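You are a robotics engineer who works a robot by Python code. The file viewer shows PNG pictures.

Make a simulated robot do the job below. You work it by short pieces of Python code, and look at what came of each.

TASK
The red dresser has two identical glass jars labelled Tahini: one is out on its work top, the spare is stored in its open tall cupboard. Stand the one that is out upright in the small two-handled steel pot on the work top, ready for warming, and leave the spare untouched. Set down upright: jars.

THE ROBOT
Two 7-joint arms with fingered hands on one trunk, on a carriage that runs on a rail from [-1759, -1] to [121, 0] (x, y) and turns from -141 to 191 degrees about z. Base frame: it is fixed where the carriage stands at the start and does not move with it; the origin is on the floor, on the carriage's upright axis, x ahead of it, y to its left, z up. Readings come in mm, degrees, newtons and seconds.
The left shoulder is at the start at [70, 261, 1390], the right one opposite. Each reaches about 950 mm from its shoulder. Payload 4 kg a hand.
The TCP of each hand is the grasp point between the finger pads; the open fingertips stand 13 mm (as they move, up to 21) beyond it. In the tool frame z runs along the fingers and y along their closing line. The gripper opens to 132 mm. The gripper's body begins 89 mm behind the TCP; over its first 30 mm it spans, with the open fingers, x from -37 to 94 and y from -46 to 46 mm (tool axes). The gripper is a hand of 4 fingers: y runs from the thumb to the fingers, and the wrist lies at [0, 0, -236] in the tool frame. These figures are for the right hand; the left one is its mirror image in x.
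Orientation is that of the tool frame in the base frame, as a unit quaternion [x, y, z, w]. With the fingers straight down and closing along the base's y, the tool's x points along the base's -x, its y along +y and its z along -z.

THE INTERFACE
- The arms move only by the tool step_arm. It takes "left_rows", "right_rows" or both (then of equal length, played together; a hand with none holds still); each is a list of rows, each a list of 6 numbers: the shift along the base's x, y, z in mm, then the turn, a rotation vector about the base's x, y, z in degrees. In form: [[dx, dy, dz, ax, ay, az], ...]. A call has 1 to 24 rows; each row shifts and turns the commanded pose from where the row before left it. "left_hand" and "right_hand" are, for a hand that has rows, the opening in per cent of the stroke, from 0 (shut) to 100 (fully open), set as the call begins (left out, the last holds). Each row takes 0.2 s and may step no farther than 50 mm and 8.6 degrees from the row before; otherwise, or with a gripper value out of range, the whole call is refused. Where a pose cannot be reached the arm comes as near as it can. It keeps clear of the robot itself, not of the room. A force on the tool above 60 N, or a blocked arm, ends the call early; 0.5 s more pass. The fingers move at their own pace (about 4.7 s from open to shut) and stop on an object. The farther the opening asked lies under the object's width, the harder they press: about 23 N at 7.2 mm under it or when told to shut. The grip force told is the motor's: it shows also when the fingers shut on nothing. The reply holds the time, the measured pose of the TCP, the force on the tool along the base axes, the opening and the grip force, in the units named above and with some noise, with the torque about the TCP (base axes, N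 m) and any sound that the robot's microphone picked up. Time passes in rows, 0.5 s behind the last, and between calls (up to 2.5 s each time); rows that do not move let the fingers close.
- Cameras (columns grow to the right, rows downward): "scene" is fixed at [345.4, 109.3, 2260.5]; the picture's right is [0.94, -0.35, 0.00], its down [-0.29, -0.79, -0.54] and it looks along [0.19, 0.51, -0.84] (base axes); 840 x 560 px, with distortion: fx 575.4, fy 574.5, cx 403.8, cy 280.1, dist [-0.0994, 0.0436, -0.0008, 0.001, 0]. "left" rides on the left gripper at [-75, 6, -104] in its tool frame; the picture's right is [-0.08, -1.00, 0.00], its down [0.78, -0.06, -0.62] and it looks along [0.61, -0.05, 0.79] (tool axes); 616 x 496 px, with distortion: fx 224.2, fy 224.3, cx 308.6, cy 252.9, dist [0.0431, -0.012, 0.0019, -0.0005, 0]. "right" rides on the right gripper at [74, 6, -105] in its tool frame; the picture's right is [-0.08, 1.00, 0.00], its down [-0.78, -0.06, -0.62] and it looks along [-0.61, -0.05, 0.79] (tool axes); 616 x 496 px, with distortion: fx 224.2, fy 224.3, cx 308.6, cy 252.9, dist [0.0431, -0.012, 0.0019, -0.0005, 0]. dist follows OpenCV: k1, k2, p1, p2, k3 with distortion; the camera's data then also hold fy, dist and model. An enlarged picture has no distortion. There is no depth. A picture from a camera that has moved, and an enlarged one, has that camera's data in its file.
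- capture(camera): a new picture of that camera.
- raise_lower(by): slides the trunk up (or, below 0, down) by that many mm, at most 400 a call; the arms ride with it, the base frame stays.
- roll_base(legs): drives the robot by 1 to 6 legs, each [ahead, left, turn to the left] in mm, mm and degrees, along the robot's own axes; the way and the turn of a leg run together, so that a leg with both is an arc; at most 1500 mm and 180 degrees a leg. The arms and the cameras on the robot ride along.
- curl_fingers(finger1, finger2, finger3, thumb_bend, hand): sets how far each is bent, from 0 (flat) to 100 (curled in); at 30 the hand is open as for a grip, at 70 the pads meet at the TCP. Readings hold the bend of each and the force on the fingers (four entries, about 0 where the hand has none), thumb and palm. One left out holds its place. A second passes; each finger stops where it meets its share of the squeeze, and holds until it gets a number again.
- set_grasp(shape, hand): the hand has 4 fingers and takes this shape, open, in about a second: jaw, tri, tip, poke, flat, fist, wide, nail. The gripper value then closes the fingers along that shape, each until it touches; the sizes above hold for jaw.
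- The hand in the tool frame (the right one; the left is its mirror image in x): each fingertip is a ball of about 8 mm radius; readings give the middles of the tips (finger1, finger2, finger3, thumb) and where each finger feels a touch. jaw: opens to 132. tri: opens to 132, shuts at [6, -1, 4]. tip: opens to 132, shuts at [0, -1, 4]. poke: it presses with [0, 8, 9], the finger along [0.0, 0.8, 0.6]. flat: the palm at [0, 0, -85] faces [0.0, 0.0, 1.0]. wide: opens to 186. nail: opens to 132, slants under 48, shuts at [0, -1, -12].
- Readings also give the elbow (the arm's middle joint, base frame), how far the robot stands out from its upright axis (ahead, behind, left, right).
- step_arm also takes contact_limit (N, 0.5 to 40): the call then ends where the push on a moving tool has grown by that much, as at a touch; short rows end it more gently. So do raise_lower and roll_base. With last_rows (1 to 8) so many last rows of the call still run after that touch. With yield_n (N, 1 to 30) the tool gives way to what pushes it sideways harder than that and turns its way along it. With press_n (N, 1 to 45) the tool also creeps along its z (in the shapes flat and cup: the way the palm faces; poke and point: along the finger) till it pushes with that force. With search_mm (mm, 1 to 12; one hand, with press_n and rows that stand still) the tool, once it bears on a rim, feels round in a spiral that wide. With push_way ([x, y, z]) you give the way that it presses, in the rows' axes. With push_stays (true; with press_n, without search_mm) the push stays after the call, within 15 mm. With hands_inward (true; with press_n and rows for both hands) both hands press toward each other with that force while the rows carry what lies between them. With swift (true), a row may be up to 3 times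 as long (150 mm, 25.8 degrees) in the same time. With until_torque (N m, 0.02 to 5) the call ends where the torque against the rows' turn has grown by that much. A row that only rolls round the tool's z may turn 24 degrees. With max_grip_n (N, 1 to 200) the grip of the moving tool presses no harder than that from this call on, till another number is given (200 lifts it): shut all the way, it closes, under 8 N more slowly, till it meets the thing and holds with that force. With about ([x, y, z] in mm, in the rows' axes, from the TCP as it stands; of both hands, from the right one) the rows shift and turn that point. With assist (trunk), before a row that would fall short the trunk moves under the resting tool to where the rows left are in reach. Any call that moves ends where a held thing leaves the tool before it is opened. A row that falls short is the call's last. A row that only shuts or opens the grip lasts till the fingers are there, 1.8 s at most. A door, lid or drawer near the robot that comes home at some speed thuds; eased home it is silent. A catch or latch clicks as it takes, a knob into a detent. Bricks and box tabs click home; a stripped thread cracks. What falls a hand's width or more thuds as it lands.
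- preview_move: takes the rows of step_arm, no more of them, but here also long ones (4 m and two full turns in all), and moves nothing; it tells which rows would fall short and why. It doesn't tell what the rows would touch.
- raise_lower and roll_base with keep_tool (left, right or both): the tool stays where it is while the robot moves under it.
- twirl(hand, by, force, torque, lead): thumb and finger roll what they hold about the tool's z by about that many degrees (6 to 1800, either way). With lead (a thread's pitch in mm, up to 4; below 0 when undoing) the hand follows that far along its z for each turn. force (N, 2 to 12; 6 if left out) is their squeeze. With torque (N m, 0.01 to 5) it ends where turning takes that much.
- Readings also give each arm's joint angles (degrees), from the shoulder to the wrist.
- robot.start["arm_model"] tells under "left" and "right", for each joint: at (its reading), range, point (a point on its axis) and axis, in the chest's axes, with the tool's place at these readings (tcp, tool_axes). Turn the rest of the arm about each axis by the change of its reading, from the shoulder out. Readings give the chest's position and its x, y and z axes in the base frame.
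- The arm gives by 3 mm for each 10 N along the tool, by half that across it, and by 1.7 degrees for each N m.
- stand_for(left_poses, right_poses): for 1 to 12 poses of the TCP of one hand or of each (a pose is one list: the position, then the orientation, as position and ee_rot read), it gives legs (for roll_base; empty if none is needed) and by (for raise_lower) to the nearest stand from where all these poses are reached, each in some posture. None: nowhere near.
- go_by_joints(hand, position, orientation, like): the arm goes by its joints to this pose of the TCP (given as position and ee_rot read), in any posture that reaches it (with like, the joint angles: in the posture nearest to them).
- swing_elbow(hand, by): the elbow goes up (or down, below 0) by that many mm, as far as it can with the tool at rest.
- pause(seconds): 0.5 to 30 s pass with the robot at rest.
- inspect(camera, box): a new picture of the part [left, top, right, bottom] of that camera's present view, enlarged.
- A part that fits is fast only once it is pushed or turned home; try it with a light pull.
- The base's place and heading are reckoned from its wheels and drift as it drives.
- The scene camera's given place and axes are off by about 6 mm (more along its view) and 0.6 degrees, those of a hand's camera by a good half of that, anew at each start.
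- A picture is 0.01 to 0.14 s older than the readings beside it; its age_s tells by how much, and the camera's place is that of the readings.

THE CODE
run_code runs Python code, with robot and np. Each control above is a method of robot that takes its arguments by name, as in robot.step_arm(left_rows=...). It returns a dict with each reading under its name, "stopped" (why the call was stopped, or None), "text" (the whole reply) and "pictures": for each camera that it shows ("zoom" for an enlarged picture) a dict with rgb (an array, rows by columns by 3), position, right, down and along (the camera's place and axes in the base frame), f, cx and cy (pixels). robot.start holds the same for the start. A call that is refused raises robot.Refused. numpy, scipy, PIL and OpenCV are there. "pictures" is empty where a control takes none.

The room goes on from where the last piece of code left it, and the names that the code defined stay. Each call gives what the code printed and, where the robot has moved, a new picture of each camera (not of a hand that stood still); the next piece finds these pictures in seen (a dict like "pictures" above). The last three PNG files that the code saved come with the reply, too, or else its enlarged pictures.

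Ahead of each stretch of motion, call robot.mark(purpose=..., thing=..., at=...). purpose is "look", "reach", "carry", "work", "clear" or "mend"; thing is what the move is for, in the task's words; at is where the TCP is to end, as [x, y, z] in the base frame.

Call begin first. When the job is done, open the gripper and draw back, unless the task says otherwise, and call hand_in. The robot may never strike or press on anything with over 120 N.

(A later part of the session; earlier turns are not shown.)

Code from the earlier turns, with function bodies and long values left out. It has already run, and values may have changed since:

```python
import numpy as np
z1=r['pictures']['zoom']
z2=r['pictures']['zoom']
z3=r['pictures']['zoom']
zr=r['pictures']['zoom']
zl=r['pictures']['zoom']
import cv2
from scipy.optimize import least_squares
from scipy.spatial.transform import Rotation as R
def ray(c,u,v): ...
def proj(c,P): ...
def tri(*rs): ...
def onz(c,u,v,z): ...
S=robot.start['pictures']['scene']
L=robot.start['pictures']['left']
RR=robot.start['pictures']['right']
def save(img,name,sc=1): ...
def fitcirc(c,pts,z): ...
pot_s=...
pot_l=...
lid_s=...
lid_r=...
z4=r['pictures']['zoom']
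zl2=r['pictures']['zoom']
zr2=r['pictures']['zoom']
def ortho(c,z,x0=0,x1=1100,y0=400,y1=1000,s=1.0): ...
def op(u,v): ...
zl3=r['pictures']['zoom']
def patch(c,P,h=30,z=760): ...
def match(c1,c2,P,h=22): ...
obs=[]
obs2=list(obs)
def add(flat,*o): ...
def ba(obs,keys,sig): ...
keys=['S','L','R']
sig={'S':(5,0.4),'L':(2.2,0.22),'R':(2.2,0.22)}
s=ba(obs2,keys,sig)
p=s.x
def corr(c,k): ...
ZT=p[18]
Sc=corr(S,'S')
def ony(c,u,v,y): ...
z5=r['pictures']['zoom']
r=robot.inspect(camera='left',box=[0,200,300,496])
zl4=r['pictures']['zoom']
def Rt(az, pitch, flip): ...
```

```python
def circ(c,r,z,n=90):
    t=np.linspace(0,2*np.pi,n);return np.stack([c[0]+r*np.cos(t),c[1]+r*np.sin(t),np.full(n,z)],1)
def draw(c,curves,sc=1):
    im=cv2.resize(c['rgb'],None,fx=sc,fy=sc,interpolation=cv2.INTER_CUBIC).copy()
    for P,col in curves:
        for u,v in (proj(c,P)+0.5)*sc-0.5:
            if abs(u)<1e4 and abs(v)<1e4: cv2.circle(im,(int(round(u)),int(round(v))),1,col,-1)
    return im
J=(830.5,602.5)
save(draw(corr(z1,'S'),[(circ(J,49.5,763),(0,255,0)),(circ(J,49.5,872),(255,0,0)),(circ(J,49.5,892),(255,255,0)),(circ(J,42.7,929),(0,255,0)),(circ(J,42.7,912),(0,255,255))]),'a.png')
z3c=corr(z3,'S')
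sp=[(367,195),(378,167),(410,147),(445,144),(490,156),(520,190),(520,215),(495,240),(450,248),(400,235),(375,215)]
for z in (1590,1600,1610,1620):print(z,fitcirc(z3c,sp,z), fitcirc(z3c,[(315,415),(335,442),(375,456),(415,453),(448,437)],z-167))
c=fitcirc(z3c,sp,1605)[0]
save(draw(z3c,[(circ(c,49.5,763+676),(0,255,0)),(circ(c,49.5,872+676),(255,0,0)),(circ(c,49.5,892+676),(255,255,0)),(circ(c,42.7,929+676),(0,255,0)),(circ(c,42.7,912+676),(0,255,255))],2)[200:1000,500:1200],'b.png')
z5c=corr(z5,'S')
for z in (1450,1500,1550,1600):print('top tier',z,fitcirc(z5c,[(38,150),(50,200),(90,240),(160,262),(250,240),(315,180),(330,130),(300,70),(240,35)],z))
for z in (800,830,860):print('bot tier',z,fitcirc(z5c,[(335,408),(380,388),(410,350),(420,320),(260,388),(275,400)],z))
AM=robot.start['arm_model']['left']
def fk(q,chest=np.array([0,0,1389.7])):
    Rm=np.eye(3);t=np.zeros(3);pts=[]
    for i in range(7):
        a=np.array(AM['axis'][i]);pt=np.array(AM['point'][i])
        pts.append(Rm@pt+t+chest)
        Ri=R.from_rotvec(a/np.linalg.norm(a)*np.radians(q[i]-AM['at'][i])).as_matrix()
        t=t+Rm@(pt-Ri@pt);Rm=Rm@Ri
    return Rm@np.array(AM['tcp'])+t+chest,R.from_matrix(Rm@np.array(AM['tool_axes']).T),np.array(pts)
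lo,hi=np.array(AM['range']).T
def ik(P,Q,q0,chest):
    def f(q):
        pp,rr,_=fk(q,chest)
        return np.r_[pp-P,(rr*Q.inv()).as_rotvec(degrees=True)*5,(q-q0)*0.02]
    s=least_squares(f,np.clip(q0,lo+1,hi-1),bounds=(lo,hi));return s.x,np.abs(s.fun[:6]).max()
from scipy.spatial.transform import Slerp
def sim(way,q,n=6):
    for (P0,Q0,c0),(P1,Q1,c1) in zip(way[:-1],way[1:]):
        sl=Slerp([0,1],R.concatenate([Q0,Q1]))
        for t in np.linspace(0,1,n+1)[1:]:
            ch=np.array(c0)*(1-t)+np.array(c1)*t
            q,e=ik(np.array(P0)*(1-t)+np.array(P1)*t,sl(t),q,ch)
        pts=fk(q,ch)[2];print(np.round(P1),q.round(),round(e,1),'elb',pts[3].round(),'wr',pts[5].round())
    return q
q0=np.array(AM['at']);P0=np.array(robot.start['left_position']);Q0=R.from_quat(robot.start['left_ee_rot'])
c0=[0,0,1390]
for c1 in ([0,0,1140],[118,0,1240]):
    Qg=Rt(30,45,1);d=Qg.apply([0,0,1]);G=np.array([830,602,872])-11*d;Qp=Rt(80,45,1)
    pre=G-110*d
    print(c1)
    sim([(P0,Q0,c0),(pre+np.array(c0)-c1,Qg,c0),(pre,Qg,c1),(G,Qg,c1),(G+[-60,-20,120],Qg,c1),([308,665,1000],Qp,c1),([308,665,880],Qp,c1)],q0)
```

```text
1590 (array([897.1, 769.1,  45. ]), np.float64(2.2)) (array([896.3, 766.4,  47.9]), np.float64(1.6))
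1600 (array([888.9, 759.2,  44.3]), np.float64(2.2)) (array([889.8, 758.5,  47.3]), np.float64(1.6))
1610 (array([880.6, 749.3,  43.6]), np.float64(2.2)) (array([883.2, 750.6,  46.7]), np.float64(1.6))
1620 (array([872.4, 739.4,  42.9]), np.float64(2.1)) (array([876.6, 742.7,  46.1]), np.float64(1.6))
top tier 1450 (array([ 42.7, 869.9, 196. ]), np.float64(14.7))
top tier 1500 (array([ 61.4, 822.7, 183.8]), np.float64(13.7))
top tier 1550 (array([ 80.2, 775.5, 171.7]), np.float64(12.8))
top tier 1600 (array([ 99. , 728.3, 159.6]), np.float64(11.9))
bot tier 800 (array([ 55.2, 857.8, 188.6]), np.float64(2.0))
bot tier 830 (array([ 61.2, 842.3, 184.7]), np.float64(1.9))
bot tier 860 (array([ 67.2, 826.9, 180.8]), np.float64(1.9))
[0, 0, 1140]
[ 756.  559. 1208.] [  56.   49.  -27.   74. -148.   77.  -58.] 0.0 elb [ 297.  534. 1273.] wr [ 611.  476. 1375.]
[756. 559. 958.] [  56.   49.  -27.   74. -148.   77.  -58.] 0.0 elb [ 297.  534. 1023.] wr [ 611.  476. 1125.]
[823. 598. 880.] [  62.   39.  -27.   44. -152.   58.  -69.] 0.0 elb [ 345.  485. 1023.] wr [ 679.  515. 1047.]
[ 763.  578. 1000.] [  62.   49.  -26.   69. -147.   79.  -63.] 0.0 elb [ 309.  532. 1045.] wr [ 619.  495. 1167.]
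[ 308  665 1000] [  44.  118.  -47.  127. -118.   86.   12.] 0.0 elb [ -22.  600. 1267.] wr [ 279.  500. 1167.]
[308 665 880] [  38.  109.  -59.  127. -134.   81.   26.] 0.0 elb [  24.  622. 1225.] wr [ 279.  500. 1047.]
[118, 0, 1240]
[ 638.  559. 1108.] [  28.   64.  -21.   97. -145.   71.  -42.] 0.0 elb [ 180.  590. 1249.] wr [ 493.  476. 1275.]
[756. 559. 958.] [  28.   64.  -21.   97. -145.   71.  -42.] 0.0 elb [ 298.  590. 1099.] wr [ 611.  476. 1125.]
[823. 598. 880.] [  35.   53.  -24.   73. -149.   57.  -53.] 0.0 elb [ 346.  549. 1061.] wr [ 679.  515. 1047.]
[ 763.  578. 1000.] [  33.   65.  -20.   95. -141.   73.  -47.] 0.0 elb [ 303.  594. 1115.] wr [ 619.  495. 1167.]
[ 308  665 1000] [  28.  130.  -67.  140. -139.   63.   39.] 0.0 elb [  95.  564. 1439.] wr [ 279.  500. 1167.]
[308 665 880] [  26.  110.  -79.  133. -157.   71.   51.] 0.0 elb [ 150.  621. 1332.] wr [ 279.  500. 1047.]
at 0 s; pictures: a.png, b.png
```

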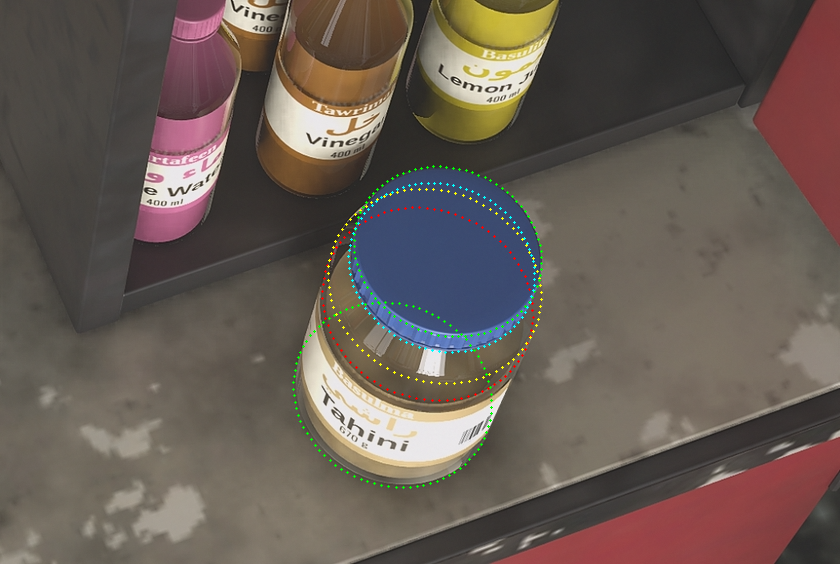

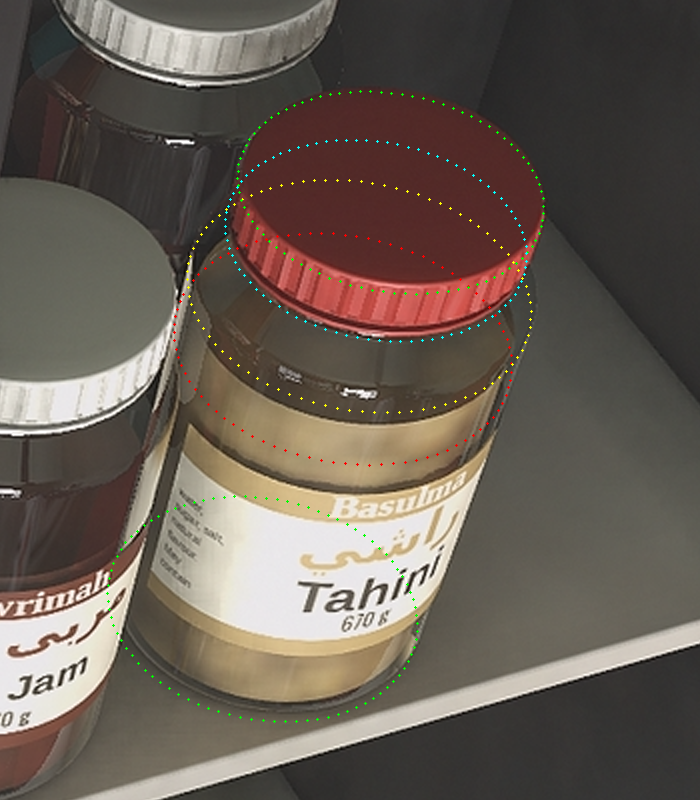

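```python
for z in (1100,1150,1200,1250):print('mid tier',z,fitcirc(z5c,[(168,290),(178,322),(205,345),(240,358),(272,361),(385,262),(380,225),(362,195),(342,180)],z))
zl4c=corr(zl4,'L')
RC=np.array([68,820.])
for uv in [(0,390),(92,408),(20,500),(0,425)]:
    o,d=ray(zl4c,*uv);t=np.arange(0,900);Pp=o+t[:,None]*d;dd=np.linalg.norm(Pp[:,:2]-RC,axis=1)
    i=np.where(dd<182)[0]
    print(uv,dd.min().round(),Pp[dd.argmin()].round(),Pp[i[[0,-1]]].round() if len(i) else None)
def ik_el(P,Q,q0,chest,el):
    def f(q):
        pp,rr,pts=fk(q,chest)
        return np.r_[pp-P,(rr*Q.inv()).as_rotvec(degrees=True)*5,(pts[3]-el)*0.02]
    s=least_squares(f,np.clip(q0,lo+1,hi-1),bounds=(lo,hi));return s.x,np.abs(s.fun[:6]).max()
c0=np.array([0,0,1390.]);c1=np.array([112,0,1390.])
for az,pit in((35,45),(40,50)):
  Qg=Rt(az,pit,1);d=Qg.apply([0,0,1]);G=np.array([830,602,868])-11*d;Qp=Rt(80,pit,1)
  pre=G-135*d
  for el in ([250,560,1200],[230,500,1100],[200,420,1050]):
    q1,e=ik_el(pre-c1+c0,Qg,q0,c0,el);print(az,pit,'pre',(pre-c1+c0).round(),q1.round(),e.round(1))
    print('   elbow path',[tuple(fk(q0+(q1-q0)*t)[2][3].round().astype(int).tolist()) for t in np.linspace(0,1,6)])
    print('   tcp path',[tuple(fk(q0+(q1-q0)*t)[0].round().astype(int).tolist()) for t in np.linspace(0,1,6)])
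    sim([(pre,Qg,c1),(G,Qg,c1),(G+[-100,-10,120],Qg,c1),([308,665,1000],Qp,c1),([308,665,880],Qp,c1)],q1)
  print(robot.preview_move(left_rows=[[*(pre-c1+c0-P0),*(Qg*Q0.inv()).as_rotvec(degrees=True)],[*(G-pre),0,0,0]])['text'])
```

```text
mid tier 1100 (array([ 44.4, 860.6, 190.5]), np.float64(4.2))
mid tier 1150 (array([ 57.4, 828.1, 182.2]), np.float64(4.0))
mid tier 1200 (array([ 70.4, 795.5, 174. ]), np.float64(3.8))
mid tier 1250 (array([ 83.5, 763. , 165.8]), np.float64(3.7))
(0, 390) 40.0 [  96.  849. 1103.] [[ 223.  725. 1133.]
 [ -31.  972. 1073.]]
(92, 408) 20.0 [  55.  804. 1104.] [[ 198.  693. 1134.]
 [ -87.  915. 1074.]]
(20, 500) 17.0 [  58.  807. 1158.] [[ 200.  695. 1171.]
 [ -84.  919. 1146.]]
(0, 425) 25.0 [  85.  838. 1122.] [[ 217.  716. 1146.]
 [ -47.  960. 1097.]]
35 45 pre [633. 543. 971.] [  30.   59.  -38.   90. -157.   62.  -24.] 0.0
   elbow path [(135, 620, 1309), (146, 613, 1289), (158, 604, 1270), (170, 594, 1252), (182, 583, 1235), (195, 570, 1220)]
   tcp path [(422, 453, 1091), (471, 476, 1057), (516, 498, 1027), (559, 519, 1004), (597, 534, 985), (633, 543, 971)]
[824. 598. 876.] [  39.   43.  -41.   49. -157.   38.  -40.] 0.0 elb [ 382.  500. 1183.] wr [ 687.  502. 1043.]
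[724. 588. 996.] [  28.   66.  -37.   91. -151.   58.  -26.] 0.0 elb [ 281.  595. 1254.] wr [ 587.  492. 1163.]
[ 308  665 1000] [   4.  106.  -63.  130. -159.   71.   59.] 0.0 elb [ 191.  627. 1466.] wr [ 279.  500. 1167.]
[308 665 880] [  80.   83. -147.  113. -164.   72.   65.] 5.4 elb [ 237.  629. 1354.] wr [ 288.  500. 1048.]
35 45 pre [633. 543. 971.] [  16.   47.  -11.   91. -164.   66.  -42.] 0.0
   elbow path [(135, 620, 1309), (147, 608, 1274), (156, 593, 1240), (163, 574, 1208), (167, 552, 1176), (170, 527, 1147)]
   tcp path [(422, 453, 1091), (481, 468, 1062), (533, 486, 1037), (577, 506, 1015), (610, 525, 994), (633, 543, 971)]
[824. 598. 876.] [  33.   38.  -20.   50. -164.   41.  -51.] 0.0 elb [ 369.  480. 1152.] wr [ 687.  502. 1043.]
[724. 588. 996.] [  14.   57.  -13.   92. -155.   62.  -39.] 0.0 elb [ 262.  569. 1194.] wr [ 587.  492. 1163.]
[ 308  665 1000] [ -23.  110.  -42.  130. -159.   69.   70.] 0.0 elb [ 245.  618. 1480.] wr [ 279.  500. 1167.]
[308 665 880] [  80.   83. -147.  113. -164.   72.   65.] 5.4 elb [ 237.  629. 1354.] wr [ 288.  500. 1048.]
35 45 pre [633. 543. 971.] [  16.   46.  -11.   91. -164.   66.  -42.] 0.1
   elbow path [(135, 620, 1309), (147, 608, 1274), (156, 593, 1240), (163, 574, 1207), (167, 552, 1176), (170, 527, 1147)]
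   tcp path [(422, 453, 1091), (481, 468, 1062), (534, 486, 1037), (577, 506, 1015), (610, 525, 994), (633, 543, 971)]
[824. 598. 876.] [  33.   38.  -20.   50. -164.   41.  -51.] 0.0 elb [ 369.  480. 1152.] wr [ 687.  502. 1043.]
[724. 588. 996.] [  14.   57.  -13.   92. -155.   62.  -39.] 0.0 elb [ 262.  569. 1194.] wr [ 587.  492. 1163.]
[ 308  665 1000] [ -23.  110.  -42.  130. -159.   69.   70.] 0.0 elb [ 245.  618. 1480.] wr [ 279.  500. 1167.]
[308 665 880] [  80.   83. -147.  113. -164.   72.   65.] 5.4 elb [ 237.  629. 1354.] wr [ 288.  500. 1048.]
every row is in reach
left fingertips at the last pose, as now bent (base frame): [[685.0, 670.0, 888.0], [671.0, 661.0, 871.0], [658.0, 651.0, 855.0], [757.0, 537.0, 872.0]]
40 50 pre [646. 542. 980.] [  33.   55.  -36.   85. -153.   68.  -28.] 0.0
   elbow path [(135, 620, 1309), (149, 611, 1286), (165, 600, 1265), (182, 587, 1245), (199, 572, 1228), (218, 555, 1213)]
   tcp path [(422, 453, 1091), (474, 474, 1061), (522, 496, 1034), (566, 515, 1011), (607, 531, 993), (646, 542, 980)]
[825. 597. 876.] [  42.   40.  -37.   45. -155.   45.  -43.] 0.0 elb [ 398.  487. 1184.] wr [ 708.  500. 1058.]
[725. 587. 996.] [  29.   63.  -34.   88. -148.   65.  -29.] 0.0 elb [ 294.  586. 1242.] wr [ 608.  490. 1178.]
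[ 308  665 1000] [   5.  109.  -63.  128. -154.   63.   57.] 0.0 elb [ 188.  623. 1485.] wr [ 282.  515. 1181.]
[308 665 880] [   3.   90.  -65.  114. -164.   65.   58.] 0.0 elb [ 196.  634. 1364.] wr [ 282.  515. 1061.]
40 50 pre [646. 542. 980.] [  21.   43.  -10.   87. -164.   74.  -44.] 0.0
   elbow path [(135, 620, 1309), (151, 606, 1272), (165, 588, 1236), (178, 566, 1202), (190, 539, 1171), (200, 509, 1142)]
   tcp path [(422, 453, 1091), (485, 469, 1067), (540, 488, 1046), (586, 507, 1026), (621, 526, 1004), (646, 542, 980)]
[825. 597. 876.] [  36.   36.  -19.   46. -164.   47.  -51.] 0.0 elb [ 389.  470. 1159.] wr [ 708.  500. 1058.]
[725. 587. 996.] [  18.   54.  -13.   89. -154.   70.  -39.] 0.0 elb [ 280.  560. 1188.] wr [ 608.  490. 1178.]
[ 308  665 1000] [ -16.  112.  -48.  128. -155.   61.   66.] 0.0 elb [ 235.  615. 1498.] wr [ 282.  515. 1181.]
[308 665 880] [ -18.   90.  -45.  114. -164.   65.   58.] 0.0 elb [ 197.  634. 1365.] wr [ 282.  515. 1061.]
40 50 pre [646. 542. 980.] [  21.   43.  -10.   87. -164.   74.  -44.] 0.1
   elbow path [(135, 620, 1309), (151, 606, 1272), (165, 588, 1236), (178, 566, 1202), (190, 539, 1170), (200, 509, 1142)]
   tcp path [(422, 453, 1091), (485, 469, 1067), (540, 488, 1046), (586, 507, 1026), (621, 526, 1004), (646, 542, 980)]
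[825. 597. 876.] [  36.   36.  -19.   46. -164.   47.  -51.] 0.0 elb [ 389.  470. 1159.] wr [ 708.  500. 1058.]
[725. 587. 996.] [  18.   54.  -13.   89. -154.   70.  -39.] 0.0 elb [ 280.  560. 1188.] wr [ 608.  490. 1178.]
[ 308  665 1000] [ -16.  112.  -48.  128. -155.   61.   66.] 0.0 elb [ 235.  615. 1498.] wr [ 282.  515. 1181.]
[308 665 880] [ -18.   90.  -45.  114. -164.   65.   58.] 0.0 elb [ 197.  634. 1365.] wr [ 282.  515. 1061.]
every row is in reach
left fingertips at the last pose, as now bent (base frame): [[680.0, 668.0, 886.0], [667.0, 657.0, 872.0], [653.0, 645.0, 857.0], [763.0, 541.0, 873.0]]
at 0 s; pictures: scene
```

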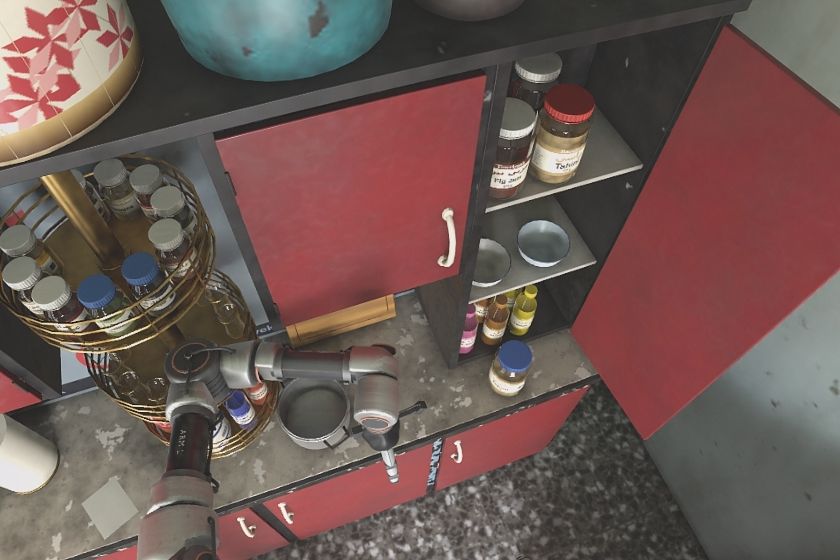

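```python
def body(q,ch):
    pp,rr,pts=fk(q,ch)
    Rm=np.eye(3)
    for i in range(5):
        a=np.array(AM['axis'][i]);Rm=Rm@R.from_rotvec(a/np.linalg.norm(a)*np.radians(q[i]-AM['at'][i])).as_matrix()
    a6=Rm@np.array(AM['axis'][5]);fe=pts[5]+65*a6
    out=[]
    for nm,a,b,r in (('upper',pts[1],pts[3],55),('elbow',pts[3],pts[4],60),('fore',pts[4],fe,48),('wrist',fe,pts[5],52),('hand',pts[5],pp-100*rr.apply([0,0,1]),50)):
        for t in np.linspace(0,1,8):out.append((nm,a+(b-a)*t,r))
    return out
def box(P,l,h): return np.linalg.norm(np.maximum(0,np.maximum(np.array(l)-P,P-np.array(h))))
def cyl(P,c,r,z0,z1): return np.hypot(max(0,np.linalg.norm(P[:2]-c)-r),max(0,z0-P[2],P[2]-z1))
OB={'t1':lambda P:cyl(P,RC,185,760,1030),'t2':lambda P:cyl(P,RC,185,1120,1230),'t3':lambda P:cyl(P,RC,185,1440,1600),
'wall':lambda P:box(P,[280,670,1245],[700,1100,1800]),'wall2':lambda P:box(P,[-900,670,1245],[-150,1100,1800]),'hdl':lambda P:box(P,[615,630,1300],[665,680,1470]),'tall':lambda P:box(P,[694,686,760],[1090,1100,1800]),'top':lambda P:box(P,[-1000,524,0],[1090,1100,760]),'door':lambda P:box(P,[1075,310,770],[1130,690,1800])}
def clear(q,ch):
    return min((round(f(P)-r),nm,k) for nm,P,r in body(q,np.array(ch)) for k,f in OB.items())
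def sim(way,q,n=6):
    for (P0,Q0,c0),(P1,Q1,c1) in zip(way[:-1],way[1:]):
        sl=Slerp([0,1],R.concatenate([Q0,Q1]));cl=[]
        for t in np.linspace(0,1,n+1)[1:]:
            ch=np.array(c0)*(1-t)+np.array(c1)*t
            q,e=ik(np.array(P0)*(1-t)+np.array(P1)*t,sl(t),q,ch);cl.append(clear(q,ch))
        pts=fk(q,ch)[2];print(np.round(P1),q.round(),round(e,1),'elb',pts[3].round(),'wr',pts[5].round(),[c[0] for c in cl],min(cl))
    return q
print(clear(q0,c0))
Qg=Rt(30,45,1);d=Qg.apply([0,0,1]);G=np.array([830,602,871])-11*d;Qp=Rt(80,45,1);pre=G-120*d
c1=[0,0,1160];c2=[-370,0,1160]
sim([(P0,Q0,c0),(pre,Qg,c0),(pre,Qg,c1),(G,Qg,c1),(G+[-10,0,50],Qg,c1),([678,590,1005],Qp,c1),([308,590,1005],Qp,c2),([308,665,1005],Qp,c2),([308,665,880],Qp,c2),([293,580,975],Qp,c2)],q0)
print(robot.preview_move(left_rows=[[*(pre-P0),*(Qg*Q0.inv()).as_rotvec(degrees=True)]])['text'],(Qg*Q0.inv()).magnitude()*57.3)
Lc=corr(L,'L');Rc=corr(RR,'R')
print('stove foot',onz(Lc,480,282,0),'washer foot',onz(Rc,268,153,0))
```

```text
(15, 'elbow', 'wall')
[750. 556. 964.] [  39.   41.  -28.   60. -157.   51.  -52.] 0.0 elb [ 274.  497. 1184.] wr [ 605.  472. 1131.] [8, 6, 22, 47, 75, 109] (6, 'elbow', 't2')
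[750. 556. 964.] [  53.   49.  -25.   76. -149.   77.  -58.] 0.0 elb [ 291.  534. 1032.] wr [ 605.  472. 1131.] [112, 112, 112, 112, 112, 113] (112, 'elbow', 'wall')
[823. 598. 879.] [  60.   38.  -25.   43. -153.   56.  -70.] 0.0 elb [ 345.  481. 1034.] wr [ 679.  515. 1046.] [109, 102, 94, 83, 73, 63] (63, 'wrist', 'tall')
[813. 598. 929.] [  61.   41.  -25.   50. -152.   63.  -69.] 0.0 elb [ 338.  496. 1045.] wr [ 669.  515. 1096.] [64, 64, 65, 65, 66, 66] (64, 'wrist', 'tall')
[ 678  590 1005] [  70.   46.  -43.   71. -164.  110.  -16.] 0.0 elb [ 335.  515. 1090.] wr [ 649.  425. 1172.] [83, 92, 100, 107, 113, 118] (83, 'hand', 'tall')
[ 308  590 1005] [  70.   46.  -43.   71. -164.  110.  -16.] 0.0 elb [ -35.  515. 1090.] wr [ 279.  425. 1172.] [125, 95, 74, 64, 59, 56] (56, 'elbow', 't2')
[ 308  665 1005] [  71.   49.  -41.   63. -164.  101.  -22.] 0.0 elb [ -48.  531. 1099.] wr [ 279.  500. 1172.] [50, 43, 37, 32, 26, 21] (21, 'elbow', 't2')
[308 665 880] [  61.   48.  -42.   59. -164.   90.  -14.] 0.0 elb [ -57.  523. 1049.] wr [ 279.  500. 1047.] [21, 24, 28, 34, 32, 30] (21, 'elbow', 't2')
[293 580 975] [  66.   48.  -43.   76. -162.  110.  -12.] 0.0 elb [ -47.  523. 1074.] wr [ 264.  415. 1142.] [35, 41, 47, 49, 51, 56] (35, 'elbow', 't1')
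every row is in reach
left fingertips at the last pose, as now bent (base frame): [[729.0, 630.0, 975.0], [715.0, 622.0, 959.0], [701.0, 614.0, 943.0], [789.0, 492.0, 960.0]] 53.65138702036277
stove foot [-623.65298699 -892.75605005    0.        ] washer foot [ 792.50351919 -175.27907265    0.        ]
at 0 s; pictures: scene
```

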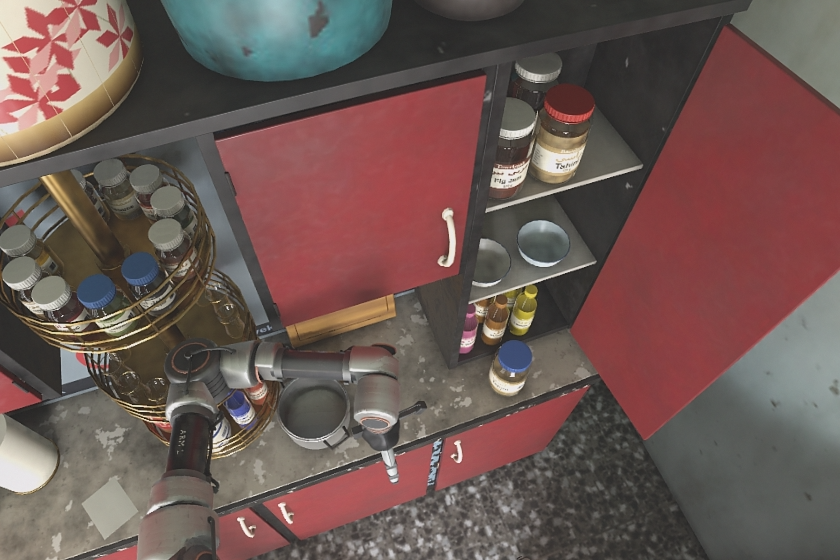

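```python
res=[]
qs=np.array([60,38,-25,50,-150,80,-40.])
for pit in (45,55):
 for az in (55,65,75):
  Q=Rt(az,pit,1);d=Q.apply([0,0,1])
  for cz in (1160,1230,1300,1390):
   for bx in (-440,-400,-360,-320,-280,-240):
    ch=np.array([bx,0,cz]);cl=[];qq=[];ok=True;q=qs
    for z in (1000,875):
        q,e=ik(np.array([308,673,z])-11*d,Q,q,ch)
        if e>0.5 or q[3]<25: ok=False;break
        cl.append(clear(q,ch));qq.append(q.round())
    if ok:res.append((min(cl),pit,az,cz,bx,qq))
res.sort(key=lambda r:-r[0][0])
for r_ in res[:30]:print(r_)
```

```text
((54, 'elbow', 't2'), 45, 75, 1160, -440, [array([  81.,   40.,  -48.,   41., -164.,   87.,  -28.]), array([  72.,   38.,  -49.,   35., -164.,   76.,  -21.])])
((37, 'fore', 't2'), 45, 65, 1230, -440, [array([  68.,   44.,  -38.,   51., -164.,   80.,  -33.]), array([  62.,   40.,  -43.,   40., -164.,   66.,  -26.])])
((36, 'fore', 't2'), 45, 65, 1160, -440, [array([  74.,   45.,  -38.,   52., -164.,   86.,  -37.]), array([  64.,   43.,  -40.,   48., -164.,   75.,  -30.])])
((36, 'elbow', 't2'), 45, 75, 1300, -400, [array([  62.,   45.,  -43.,   53., -164.,   83.,  -18.]), array([  60.,   38.,  -50.,   34., -164.,   67.,  -11.])])
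((31, 'fore', 't2'), 55, 75, 1300, -400, [array([  63.,   42.,  -30.,   46., -164.,   85.,  -28.]), array([  61.,   36.,  -35.,   26., -164.,   66.,  -25.])])
((30, 'elbow', 't2'), 45, 75, 1230, -400, [array([  67.,   47.,  -41.,   57., -164.,   90.,  -22.]), array([  60.,   43.,  -46.,   47., -164.,   77.,  -15.])])
((28, 'elbow', 't2'), 45, 75, 1160, -400, [array([  73.,   47.,  -42.,   58., -164.,   95.,  -27.]), array([  63.,   46.,  -43.,   54., -164.,   85.,  -19.])])
((28, 'elbow', 't2'), 45, 75, 1390, -360, [array([  51.,   47.,  -42.,   58., -164.,   79.,  -11.]), array([  53.,   36.,  -53.,   30., -164.,   58.,   -5.])])
((28, 'elbow', 't2'), 55, 75, 1230, -400, [array([  68.,   44.,  -31.,   49., -164.,   91.,  -31.]), array([  60.,   40.,  -32.,   40., -164.,   78.,  -26.])])
((26, 'elbow', 't2'), 45, 65, 1300, -400, [array([  54.,   48.,  -34.,   61., -164.,   80.,  -27.]), array([  52.,   43.,  -43.,   46., -164.,   64.,  -19.])])
((26, 'elbow', 't2'), 55, 75, 1160, -400, [array([  75.,   44.,  -32.,   48., -164.,   97.,  -35.]), array([  64.,   43.,  -32.,   46., -163.,   86.,  -29.])])
((23, 'fore', 't2'), 55, 65, 1160, -440, [array([  79.,   40.,  -31.,   39., -164.,   87.,  -45.]), array([  68.,   39.,  -30.,   36., -163.,   76.,  -41.])])
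((23, 'fore', 't2'), 55, 65, 1230, -440, [array([  72.,   40.,  -30.,   39., -163.,   82.,  -42.]), array([  66.,   36.,  -31.,   27., -164.,   67.,  -39.])])
((23, 'elbow', 't2'), 55, 75, 1390, -360, [array([  50.,   45.,  -29.,   52., -162.,   80.,  -22.]), array([  52.,   35.,  -34.,   25., -164.,   58.,  -21.])])
((22, 'elbow', 't2'), 45, 65, 1230, -400, [array([  59.,   49.,  -31.,   65., -164.,   87.,  -32.]), array([  53.,   47.,  -37.,   56., -164.,   74.,  -24.])])
((20, 'elbow', 't2'), 45, 65, 1160, -400, [array([  65.,   50.,  -31.,   65., -164.,   92.,  -36.]), array([  55.,   48.,  -33.,   62., -164.,   81.,  -28.])])
((20, 'elbow', 't2'), 45, 65, 1390, -360, [array([  43.,   50.,  -34.,   65., -164.,   74.,  -20.]), array([  46.,   42.,  -48.,   43., -164.,   56.,  -11.])])
((19, 'fore', 't2'), 45, 55, 1300, -440, [array([  56.,   45.,  -31.,   54., -163.,   70.,  -40.]), array([  54.,   39.,  -37.,   37., -164.,   53.,  -34.])])
((18, 'fore', 't2'), 45, 55, 1390, -400, [array([  45.,   47.,  -30.,   58., -163.,   64.,  -32.]), array([  48.,   38.,  -42.,   32., -164.,   44.,  -27.])])
((18, 'elbow', 't2'), 45, 75, 1300, -360, [array([  54.,   50.,  -37.,   66., -164.,   89.,  -17.]), array([  51.,   45.,  -45.,   52., -164.,   74.,   -8.])])
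((16, 'fore', 't2'), 45, 55, 1160, -440, [array([  68.,   48.,  -30.,   58., -161.,   83.,  -47.]), array([  57.,   46.,  -31.,   55., -162.,   72.,  -40.])])
((16, 'fore', 't2'), 45, 55, 1230, -440, [array([  61.,   47.,  -30.,   57., -161.,   77.,  -43.]), array([  54.,   43.,  -32.,   49., -164.,   64.,  -37.])])
((13, 'elbow', 't2'), 45, 75, 1230, -360, [array([  58.,   52.,  -34.,   70., -164.,   96.,  -22.]), array([  52.,   49.,  -40.,   62., -164.,   83.,  -13.])])
((13, 'fore', 't2'), 55, 65, 1300, -400, [array([  58.,   46.,  -29.,   52., -159.,   82.,  -36.]), array([  53.,   40.,  -29.,   38., -162.,   66.,  -34.])])
((12, 'elbow', 't2'), 45, 75, 1160, -360, [array([  65.,   52.,  -34.,   70., -164.,  101.,  -27.]), array([  54.,   51.,  -36.,   67., -164.,   90.,  -18.])])
((12, 'elbow', 't2'), 45, 75, 1390, -320, [array([  42.,   52.,  -36.,   69., -164.,   83.,   -9.]), array([  45.,   44.,  -50.,   49., -164.,   66.,   -1.])])
((12, 'fore', 't2'), 55, 65, 1160, -400, [array([  71.,   47.,  -30.,   55., -159.,   94.,  -42.]), array([  59.,   46.,  -29.,   53., -158.,   83.,  -37.])])
((11, 'fore', 't2'), 55, 65, 1230, -400, [array([  64.,   47.,  -29.,   55., -158.,   89.,  -39.]), array([  55.,   44.,  -29.,   48., -160.,   75.,  -35.])])
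((10, 'fore', 't2'), 45, 55, 1300, -400, [array([  49.,   51.,  -29.,   66., -159.,   74.,  -36.]), array([  44.,   45.,  -32.,   53., -164.,   60.,  -31.])])
((10, 'elbow', 't2'), 45, 65, 1300, -360, [array([  47.,   53.,  -29.,   72., -162.,   84.,  -25.]), array([  43.,   49.,  -38.,   60., -164.,   69.,  -17.])])
at 0 s; pictures: none, as the robot has not moved
```

```python
AX=np.array(AM['axis']);AX/=np.linalg.norm(AX,axis=1)[:,None];PT=np.array(AM['point']);AT=np.array(AM['at']);TA=R.from_matrix(np.array(AM['tool_axes']).T).as_matrix();TC=np.array(AM['tcp'])
def rod(a,t):
    K=np.array([[0,-a[2],a[1]],[a[2],0,-a[0]],[-a[1],a[0],0]]);return np.eye(3)+np.sin(t)*K+(1-np.cos(t))*K@K
def FK(q,st):  # st = base x, chest z, heading
    Rm=rod([0,0,1],np.radians(st[2]));t=np.array([st[0],0,st[1]],float);pts=[];ax=[]
    for i in range(7):
        pts.append(Rm@PT[i]+t);ax.append(Rm@AX[i])
        Ri=rod(AX[i],np.radians(q[i]-AT[i]));t=t+Rm@(PT[i]-Ri@PT[i]);Rm=Rm@Ri
    return Rm@TC+t,Rm@TA,np.array(pts),np.array(ax)
def IK(P,Qm,q,st,mar=2):
    q=q.copy()
    for it in range(30):
        pp,rr,pts,ax=FK(q,st)
        e=np.r_[P-pp,300*cv2.Rodrigues(Qm@rr.T)[0][:,0]]
        if np.abs(e).max()<0.2:break
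        Jm=np.vstack([np.cross(ax,pp-pts).T,300*ax.T]);w=np.ones(7)
        for _ in range(3):
            Jw=Jm*w;dq=np.degrees(Jw.T@np.linalg.solve(Jw@Jw.T+100*np.eye(6),e))
            bad=((q<=lo+mar+1e-6)&(dq<0))|((q>=hi-mar-1e-6)&(dq>0))
            if not bad.any():break
            w[bad]=0
        q=np.clip(q+dq*min(1,10/max(np.abs(dq).max(),1e-9)),lo+mar,hi-mar)
    return q,np.abs(e).max()
CY=[(760,1030),(1120,1230),(1440,1600)]
BX=[([280,670,1245],[700,1100,1800]),([-900,670,1245],[-150,1100,1800]),([615,630,1300],[665,680,1470]),([694,686,760],[1090,1100,1800]),([-1000,524,0],[1090,1100,760]),([1075,310,770],[1130,690,1800])]
def CL(q,st):
    pp,rr,pts,ax=FK(q,st);fe=pts[5]+65*ax[5];t=np.linspace(0,1,8)[:,None]
    seg=((pts[1],pts[3],55),(pts[3],pts[4],60),(pts[4],fe,48),(fe,pts[5],52),(pts[5],pp-100*rr[:,2],50))
    P=np.vstack([a+(b-a)*t for a,b,r in seg]);r=np.repeat([s[2] for s in seg],8)
    D=[np.hypot(np.maximum(0,np.linalg.norm(P[:,:2]-RC,axis=1)-185),np.maximum(0,np.maximum(a-P[:,2],P[:,2]-b))) for a,b in CY]
    D+=[np.linalg.norm(np.maximum(0,np.maximum(np.array(l)-P,P-np.array(h))),axis=1) for l,h in BX]
    return int((np.array(D)-r).min())
def SIM(way,q,n=6,v=False):
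    out=[]
    for (Pa,Qa,sa),(Pb,Qb,sb) in zip(way[:-1],way[1:]):
        ts=np.linspace(0,1,n+1)[1:];Ms=Slerp([0,1],R.concatenate([Qa,Qb]))(ts).as_matrix();cl=[];em=0;lm=999
        for t,M in zip(ts,Ms):
            st=np.array(sa)*(1-t)+np.array(sb)*t
            q,e=IK(np.array(Pa)*(1-t)+np.array(Pb)*t,M,q,st);cl.append(CL(q,st));em=max(em,e);lm=min(lm,(q-lo).min(),(hi-q).min())
        out.append((min(cl),em,lm))
        if v:print(np.round(Pb),sb,q.round(),round(em,1),'elb',FK(q,st)[2][3].round(),cl)
        elif em>1:return None
    return out
def plan(h,cz,bx,bx2,pit,a1,a2):
    Qg=Rt(a1,pit,1);d=Qg.apply([0,0,1]);G=np.array([830,602,871])-11*d;pre=G-120*d
    Qp=Rt(a2,pit,1);d2=Qp.apply([0,0,1]);T=np.array([308,673,875])-11*d2
    s0=[0,1390,0];s1=[bx,cz,h];s2=[bx2,cz,h]
    return [(P0,Q0,s0),(pre,Qg,s1),(G,Qg,s1),(G+[-40,0,100],Qg,s1),(T+[0,0,125],Qp,s2),(T,Qp,s2),(T-120*d2,Qp,s2)]
import itertools,time
t0=time.time();res=[]
for h,cz,bx,pit,a1,a2 in itertools.product((-20,-35,-50),(1390,1260,1130),(-100,0,100),(45,58),(35,50),(60,85)):
    for db in (0,-250,-450):
        o=SIM(plan(h,cz,bx,bx+db,pit,a1,a2),q0,4)
        if o:res.append((min(x[0] for x in o[3:]),min(x[0] for x in o[1:3]),int(min(x[2] for x in o)),(h,cz,bx,bx+db,pit,a1,a2)))
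    if time.time()-t0>50:print('cut');break
res.sort(reverse=True)
for r_ in res[:20]:print(r_)
print('one stand');[print(r_) for r_ in [x for x in res if x[3][2]==x[3][3]][:12]]
print('no lowering');[print(r_) for r_ in [x for x in res if x[3][1]==1390][:12]]
print('margin');[print(r_) for r_ in [x for x in res if x[2]>8][:12]]
```

```text
(89, 94, 27, (-50, 1390, 0, -250, 45, 50, 85))
(89, 94, 5, (-50, 1260, 100, -150, 45, 50, 85))
(89, 94, 2, (-50, 1390, 100, -150, 45, 50, 85))
(89, 94, 2, (-50, 1260, 0, 0, 45, 50, 85))
(89, 88, 26, (-35, 1390, 0, -250, 45, 50, 85))
(89, 79, 17, (-35, 1390, 100, -150, 45, 50, 85))
(89, 78, 2, (-50, 1260, 0, 0, 45, 35, 85))
(89, 78, 2, (-50, 1260, -100, -350, 45, 35, 85))
(89, 77, 11, (-35, 1260, -100, -100, 45, 35, 85))
(89, 74, 13, (-35, 1260, 100, -150, 45, 50, 85))
(89, 71, 18, (-35, 1390, 0, -250, 45, 35, 85))
(88, 79, 2, (-50, 1260, 100, -150, 45, 35, 85))
(87, 94, 17, (-50, 1260, 0, -250, 45, 50, 85))
(87, 89, 20, (-35, 1260, 0, -250, 45, 50, 85))
(86, 67, 21, (-35, 1260, 0, -250, 45, 35, 85))
(84, 79, 17, (-35, 1390, 100, -350, 45, 50, 85))
(84, 78, 13, (-50, 1260, 0, -250, 45, 35, 85))
(83, 94, 8, (-50, 1390, 100, -350, 45, 50, 85))
(80, 77, 13, (-35, 1260, -100, -350, 45, 35, 85))
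(80, 60, 2, (-35, 1390, 100, -350, 45, 35, 85))
one stand
(89, 94, 2, (-50, 1260, 0, 0, 45, 50, 85))
(89, 78, 2, (-50, 1260, 0, 0, 45, 35, 85))
(89, 77, 11, (-35, 1260, -100, -100, 45, 35, 85))
(79, 94, 5, (-50, 1260, -100, -100, 45, 50, 85))
(79, 88, 2, (-35, 1390, 0, 0, 45, 50, 85))
(79, 71, 2, (-35, 1390, 0, 0, 45, 35, 85))
(73, 89, 4, (-35, 1260, 0, 0, 45, 50, 85))
(67, 67, 2, (-35, 1260, 0, 0, 45, 35, 85))
(59, 94, 5, (-50, 1260, -100, -100, 45, 50, 60))
(52, 49, 2, (-35, 1390, 0, 0, 58, 50, 85))
(42, 85, 3, (-20, 1260, 0, 0, 45, 50, 85))
(41, 84, 2, (-20, 1390, 0, 0, 45, 50, 85))
no lowering
(89, 94, 27, (-50, 1390, 0, -250, 45, 50, 85))
(89, 94, 2, (-50, 1390, 100, -150, 45, 50, 85))
(89, 88, 26, (-35, 1390, 0, -250, 45, 50, 85))
(89, 79, 17, (-35, 1390, 100, -150, 45, 50, 85))
(89, 71, 18, (-35, 1390, 0, -250, 45, 35, 85))
(84, 79, 17, (-35, 1390, 100, -350, 45, 50, 85))
(83, 94, 8, (-50, 1390, 100, -350, 45, 50, 85))
(80, 60, 2, (-35, 1390, 100, -350, 45, 35, 85))
(79, 88, 2, (-35, 1390, 0, 0, 45, 50, 85))
(79, 71, 2, (-35, 1390, 0, 0, 45, 35, 85))
(78, 65, 2, (-50, 1390, 100, -150, 45, 35, 85))
(76, 65, 2, (-50, 1390, 100, -350, 45, 35, 85))
margin
(89, 94, 27, (-50, 1390, 0, -250, 45, 50, 85))
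(89, 88, 26, (-35, 1390, 0, -250, 45, 50, 85))
(89, 79, 17, (-35, 1390, 100, -150, 45, 50, 85))
(89, 77, 11, (-35, 1260, -100, -100, 45, 35, 85))
(89, 74, 13, (-35, 1260, 100, -150, 45, 50, 85))
(89, 71, 18, (-35, 1390, 0, -250, 45, 35, 85))
(87, 94, 17, (-50, 1260, 0, -250, 45, 50, 85))
(87, 89, 20, (-35, 1260, 0, -250, 45, 50, 85))
(86, 67, 21, (-35, 1260, 0, -250, 45, 35, 85))
(84, 79, 17, (-35, 1390, 100, -350, 45, 50, 85))
(84, 78, 13, (-50, 1260, 0, -250, 45, 35, 85))
(80, 77, 13, (-35, 1260, -100, -350, 45, 35, 85))
at 0 s; pictures: none, as the robot has not moved
```

```python
Qg=Rt(45,45,1);d=Qg.apply([0,0,1]);G=np.array([830,602,871])-11*d;pre=G-140*d
Qp=Rt(85,45,1);d2=Qp.apply([0,0,1]);T=np.array([308,673,875])-11*d2
s0=[0,1390,0];s1=[0,1390,-35];s2=[-220,1390,-35]
Qpre=Rt(40,45,1)
SIM([(P0,Q0,s0),(P0+[110,5,-15],Rt(13,75,1),s0),(pre,Qpre,s0),(pre,Qpre,s1),(G,Qg,s1),(G+[-10,-3,50],Qg,s1),(T+[220,0,125],Qp,s1),(T+[0,0,125],Qp,s2),(T,Qp,s2),(T-130*d2,Qp,s2)],q0,v=True)
print()
SIM([(P0,Q0,s0),(pre,Qpre,s0),(pre,Qpre,s1),(G,Qg,s1),(G+[-10,-3,50],Qg,s1),(T+[220,0,125],Qp,s1),(T+[0,0,125],Qp,s1),(T,Qp,s1),(T-130*d2,Qp,s1)],q0,v=True)
print(robot.preview_move(left_rows=[[*(pre-P0),*(Qpre*Q0.inv()).as_rotvec(degrees=True)]])['text'])
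Rz=R.from_euler('z',35,degrees=True)
print(robot.preview_move(left_rows=[[*(Rz.apply(pre)-P0),*(Rz*Qg*Q0.inv()).as_rotvec(degrees=True)],[*Rz.apply(G-pre),0,0,0],[*Rz.apply(T+[220,0,125]-G),0,0,40],[0,0,-130,0,0,0]])['text'])
```

```text
[ 533.  458. 1076.] [0, 1390, 0] [  30.   65.  -24.  101. -118.   89.  -57.] 0.0 elb [ 179.  593. 1258.] [13, 10, 8, 7, 9, 13]
[754. 526. 978.] [0, 1390, 0] [  47.   41.  -41.   62. -162.   61.  -32.] 0.0 elb [ 303.  488. 1206.] [25, 45, 64, 84, 108, 119]
[754. 526. 978.] [0, 1390, -35] [  -3.   98.  -46.   83. -141.   39.   23.] 0.2 elb [ 440.  465. 1419.] [106, 92, 83, 84, 104, 122]
[824. 596. 879.] [0, 1390, -35] [  12.   70.  -37.   34. -131.   28.  -21.] 0.2 elb [ 448.  423. 1250.] [116, 110, 108, 111, 100, 89]
[814. 594. 929.] [0, 1390, -35] [   4.   80.  -38.   50. -130.   33.  -10.] 0.2 elb [ 441.  454. 1309.] [90, 90, 91, 91, 92, 92]
[ 527.  665. 1008.] [0, 1390, -35] [ -13.  112.  -67.   92. -120.   38.   59.] 0.2 elb [ 442.  445. 1496.] [86, 79, 81, 95, 99, 97]
[ 307.  665. 1008.] [-220, 1390, -35] [ -13.  112.  -67.   92. -120.   38.   59.] 0.0 elb [ 222.  445. 1496.] [107, 107, 107, 107, 107, 95]
[307. 665. 883.] [-220, 1390, -35] [ -12.   92.  -61.   77. -128.   44.   58.] 0.0 elb [ 211.  473. 1372.] [91, 89, 89, 89, 89, 89]
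[299. 574. 975.] [-220, 1390, -35] [ -10.  106.  -58.  102. -127.   56.   67.] 0.0 elb [ 221.  456. 1465.] [99, 109, 119, 130, 142, 150]

[754. 526. 978.] [0, 1390, 0] [  47.   41.  -41.   62. -162.   61.  -32.] 0.1 elb [ 303.  488. 1206.] [6, 11, 36, 66, 98, 119]
[754. 526. 978.] [0, 1390, -35] [  -3.   98.  -46.   83. -141.   39.   22.] 0.2 elb [ 440.  465. 1419.] [106, 92, 83, 84, 104, 122]
[824. 596. 879.] [0, 1390, -35] [  12.   70.  -37.   34. -131.   28.  -21.] 0.2 elb [ 448.  423. 1250.] [116, 110, 108, 111, 100, 89]
[814. 594. 929.] [0, 1390, -35] [   4.   80.  -38.   50. -130.   33.  -10.] 0.2 elb [ 441.  454. 1309.] [90, 90, 91, 91, 92, 92]
[ 527.  665. 1008.] [0, 1390, -35] [ -13.  112.  -67.   92. -120.   38.   59.] 0.2 elb [ 442.  445. 1496.] [86, 79, 81, 95, 99, 97]
[ 307.  665. 1008.] [0, 1390, -35] [  19.  114. -112.  119. -162.   51.   95.] 0.1 elb [ 367.  492. 1503.] [116, 120, 120, 120, 120, 95]
[307. 665. 883.] [0, 1390, -35] [  47.   91. -145.  102. -162.   53.  106.] 0.7 elb [ 413.  485. 1364.] [92, 89, 86, 82, 89, 89]
[299. 574. 975.] [0, 1390, -35] [  47.  112. -128.  128. -159.   70.   87.] 0.2 elb [ 331.  521. 1455.] [99, 100, 97, 93, 91, 89]
every row is in reach
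left fingertips at the last pose, as now bent (base frame): [[721.0, 596.0, 990.0], [709.0, 586.0, 973.0], [696.0, 575.0, 957.0], [805.0, 470.0, 974.0]]
every row is in reach
left fingertips at the last pose, as now bent (base frame): [[-24.0, 828.0, 890.0], [-16.0, 814.0, 873.0], [-8.0, 800.0, 857.0], [114.0, 888.0, 874.0]]
at 0 s; pictures: scene
```

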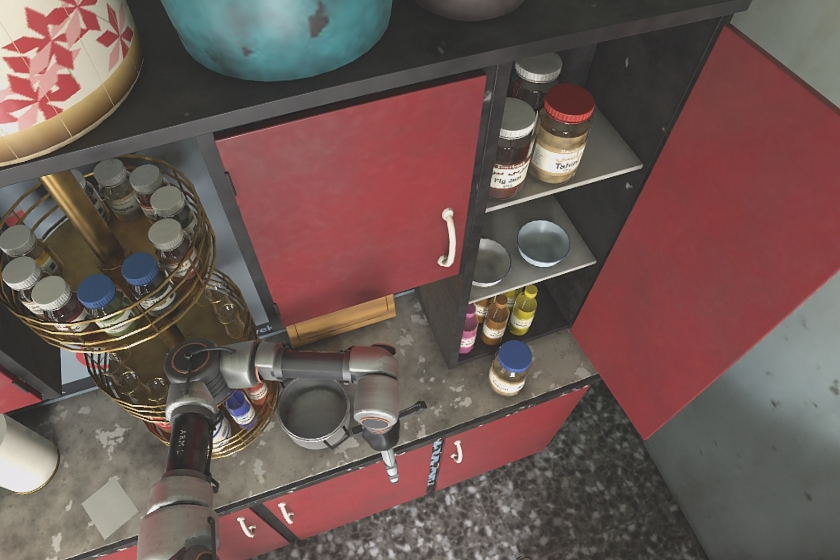

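```python
from scipy.special import comb
def bez(Ps,Qa,Qb,n,rot=lambda s:s):
    Ps=np.array(Ps,float);k=len(Ps)-1;u=np.linspace(0,1,400)
    C=sum(comb(k,i)*(u**i*(1-u)**(k-i))[:,None]*Ps[i] for i in range(k+1))
    sl=np.r_[0,np.cumsum(np.linalg.norm(np.diff(C,axis=0),axis=1))];sl/=sl[-1]
    t=np.linspace(0,1,n+1);s=0.8*(3*t*t-2*t**3)+0.2*t
    P=np.stack([np.interp(s,sl,C[:,i]) for i in range(3)],1)
    Q=Slerp([0,1],R.concatenate([Qa,Qb]))(np.clip(rot(s),0,1))
    rows=[[*(P[i+1]-P[i]),*(Q[i+1]*Q[i].inv()).as_rotvec(degrees=True)] for i in range(n)]
    return np.array(rows).tolist(),P,Q
def show(r):
    for k in ('stopped','time_s','left_position','left_ee_rot','left_ft_force','left_torque','left_finger_gap','left_grip_force','left_bend','left_finger forces','left_fingertips','left_joint angles','left_elbow','right_position','robot x, y, heading','chest position'):print(k,r.get(k))
rows,Pp,Qq=bez([P0,P0+[190,0,-15],pre],Q0,Qpre,14)
robot.mark(purpose='reach',thing='Tahini jar on the work top',at=G.round().tolist())
r=robot.step_arm(left_rows=rows,left_hand=100);show(r);rA=r
```

```text
stopped stopped in row 4 (left hand): the arm was blocked (forearm on something outside); the commanded pose is now the measured one
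time_s 2.1
left_position [458.6, 459.3, 1090.1]
left_ee_rot [-0.04, 0.998, 0.02, 0.04]
left_ft_force [0.1, 0.2, 0.1]
left_torque [0.02, -0.02, -0.02]
left_finger_gap 131.7
left_grip_force 0.1
left_bend [30.0, 30.0, 30.0, 30.0]
left_finger forces [0.1, 0.0, 0.0, 0.0, 0.0, 0.1]
left_fingertips [[-23.4, 73.9, 4.5], [0.2, 74.1, 4.1], [22.1, 74.3, 4.8], [0.7, -75.4, 3.7]]
left_joint angles [30.4, 73.5, -28.8, 106.4, -107.0, 93.3, -62.1]
left_elbow [152.9, 614.0, 1297.9]
right_position [553.6, 70.3, 1179.7]
robot x, y, heading [0.4, 1.9, -0.3]
chest position [-0.9, -0.7, 1388.0]
at 2 s; hardest press of base, trunk or arm so far: 58 N; pictures: scene, left
```

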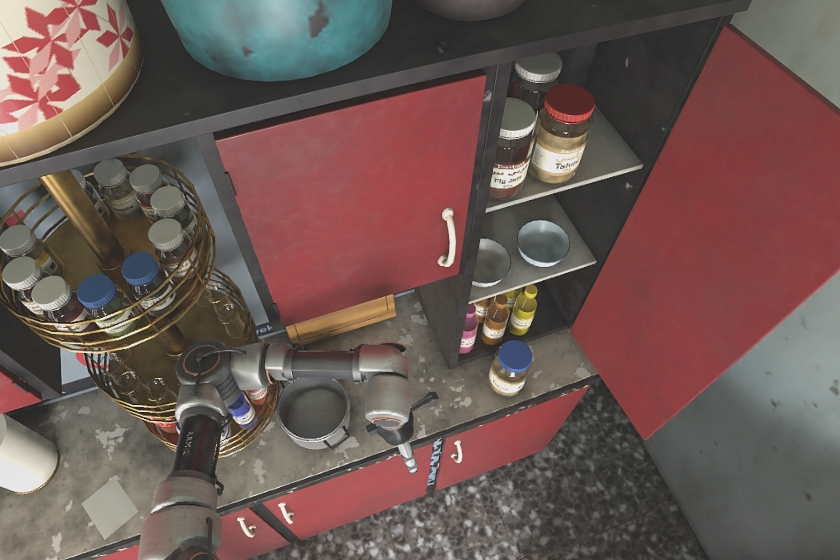

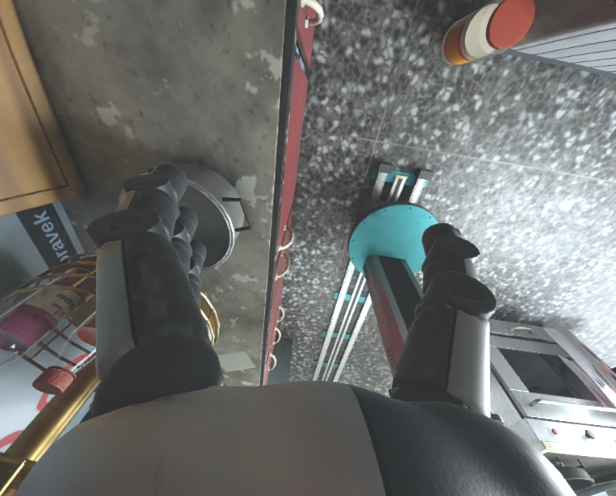

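```python
print(r['text'])
S1=r['pictures']['scene']
r_=robot.inspect(camera='scene',box=[160,285,340,415]); z6=r_['pictures']['zoom']
q=np.array(r['left_joint angles']);pp,rr,pts,ax=FK(q,[0,1388,0]);print(pp,pts.round())
a=S['rgb'][130:470,0:420];b=S1['rgb'][130:470,0:420]
save(np.hstack([a,b]),'cmp.png',2)
save(draw(corr(z6,'S'),[(pts,(0,255,0)),(pts[4]+np.linspace(0,250,26)[:,None]*-ax[4],(255,255,0))],1.5),'z6.png')
save(np.clip(np.abs(S['rgb'].astype(int)-S1['rgb'])*3,0,255).astype('uint8'),'diff.png')
```

```text
time_s: 2.1
left_position: [458.6, 459.3, 1090.1]
left_ee_rot: [-0.04, 0.998, 0.02, 0.04]
left_ft_force: [0.1, 0.2, 0.1]
left_torque: [0.02, -0.02, -0.02]
left_finger_gap: 131.7
left_grip_force: 0.1
left_shape: jaw
left_bend: [30.0, 30.0, 30.0, 30.0]
left_finger forces: [0.1, 0.0, 0.0, 0.0, 0.0, 0.1]
left_fingertips: [[-23.4, 73.9, 4.5], [0.2, 74.1, 4.1], [22.1, 74.3, 4.8], [0.7, -75.4, 3.7]]
left_joint angles: [30.4, 73.5, -28.8, 106.4, -107.0, 93.3, -62.1]
left_elbow: [152.9, 614.0, 1297.9]
right_position: [553.6, 70.3, 1179.7]
right_ee_rot: [-0.001, 1.0, -0.001, 0.0]
right_ft_force: [0.3, 0.4, -0.6]
right_torque: [0.04, -0.02, 0.02]
right_finger_gap: 132.3
right_grip_force: 0.1
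right_shape: jaw
right_bend: [30.0, 30.0, 30.0, 30.0]
right_finger forces: [0.0, 0.1, 0.1, 0.0, 0.0, 0.0]
right_fingertips: [[23.0, 74.2, 5.7], [0.3, 73.6, 4.7], [-22.9, 74.1, 4.7], [0.0, -75.6, 4.6]]
right_joint angles: [78.6, 1.5, -72.5, 91.2, 78.5, -107.1, -3.8]
right_elbow: [438.8, -238.8, 1325.6]
left joints allow a turn about the tool's z of: [110.0, -240.0]
the left forearm leant on something, up to 61 N
trunk travel left (down, up): [-866.0, 74.0]
robot x, y, heading: [0.4, 1.9, -0.3]
stands out: [593.0, 1969.0, 689.0, 328.0]
chest position: [-0.9, -0.7, 1388.0]
chest axes: [[1.0, 0.0018, 0.001], [-0.0018, 1.0, 0.0006], [-0.001, -0.0006, 1.0]]
hardest press of base, trunk or arm so far: 58 N
stops so far: 1
stopped in row 4 (left hand): the arm was blocked (forearm on something outside); the commanded pose is now the measured one
Traceback (most recent call last):
  File "code16", line 3, in <module>
    S1=r['pictures']['scene']
       ~~~~~~~~~~~~~^^^^^^^^^
KeyError: 'scene'
at 2 s; hardest press of base, trunk or arm so far: 58 N; pictures: none, as the robot has not moved
```

```python
S1=seen['scene'];L1=seen['left']
r_=robot.inspect(camera='scene',box=[160,285,340,415]); z6=r_['pictures']['zoom']
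q=np.array(r['left_joint angles']);pp,rr,pts,ax=FK(q,[0,1388,0]);print(pp,pts.round())
a=S['rgb'][130:470,0:420];b=S1['rgb'][130:470,0:420]
save(np.hstack([a,b]),'cmp.png',2)
save(draw(corr(z6,'S'),[(pts,(0,255,0)),(pts[4]+np.linspace(0,250,26)[:,None]*-ax[4],(255,255,0))],1.5),'z6.png')
save(np.clip(np.abs(S['rgb'].astype(int)-S1['rgb'])*3,0,255).astype('uint8'),'diff.png')
```

```text
[ 460.80779839  459.56787019 1088.3016557 ] [[  70.  188. 1388.]
 [  70.  261. 1388.]
 [  86.  368. 1361.]
 [ 155.  614. 1298.]
 [ 264.  599. 1303.]
 [ 442.  449. 1324.]
 [ 447.  452. 1269.]]
at 2 s; hardest press of base, trunk or arm so far: 58 N; pictures: cmp.png, z6.png, diff.png
```

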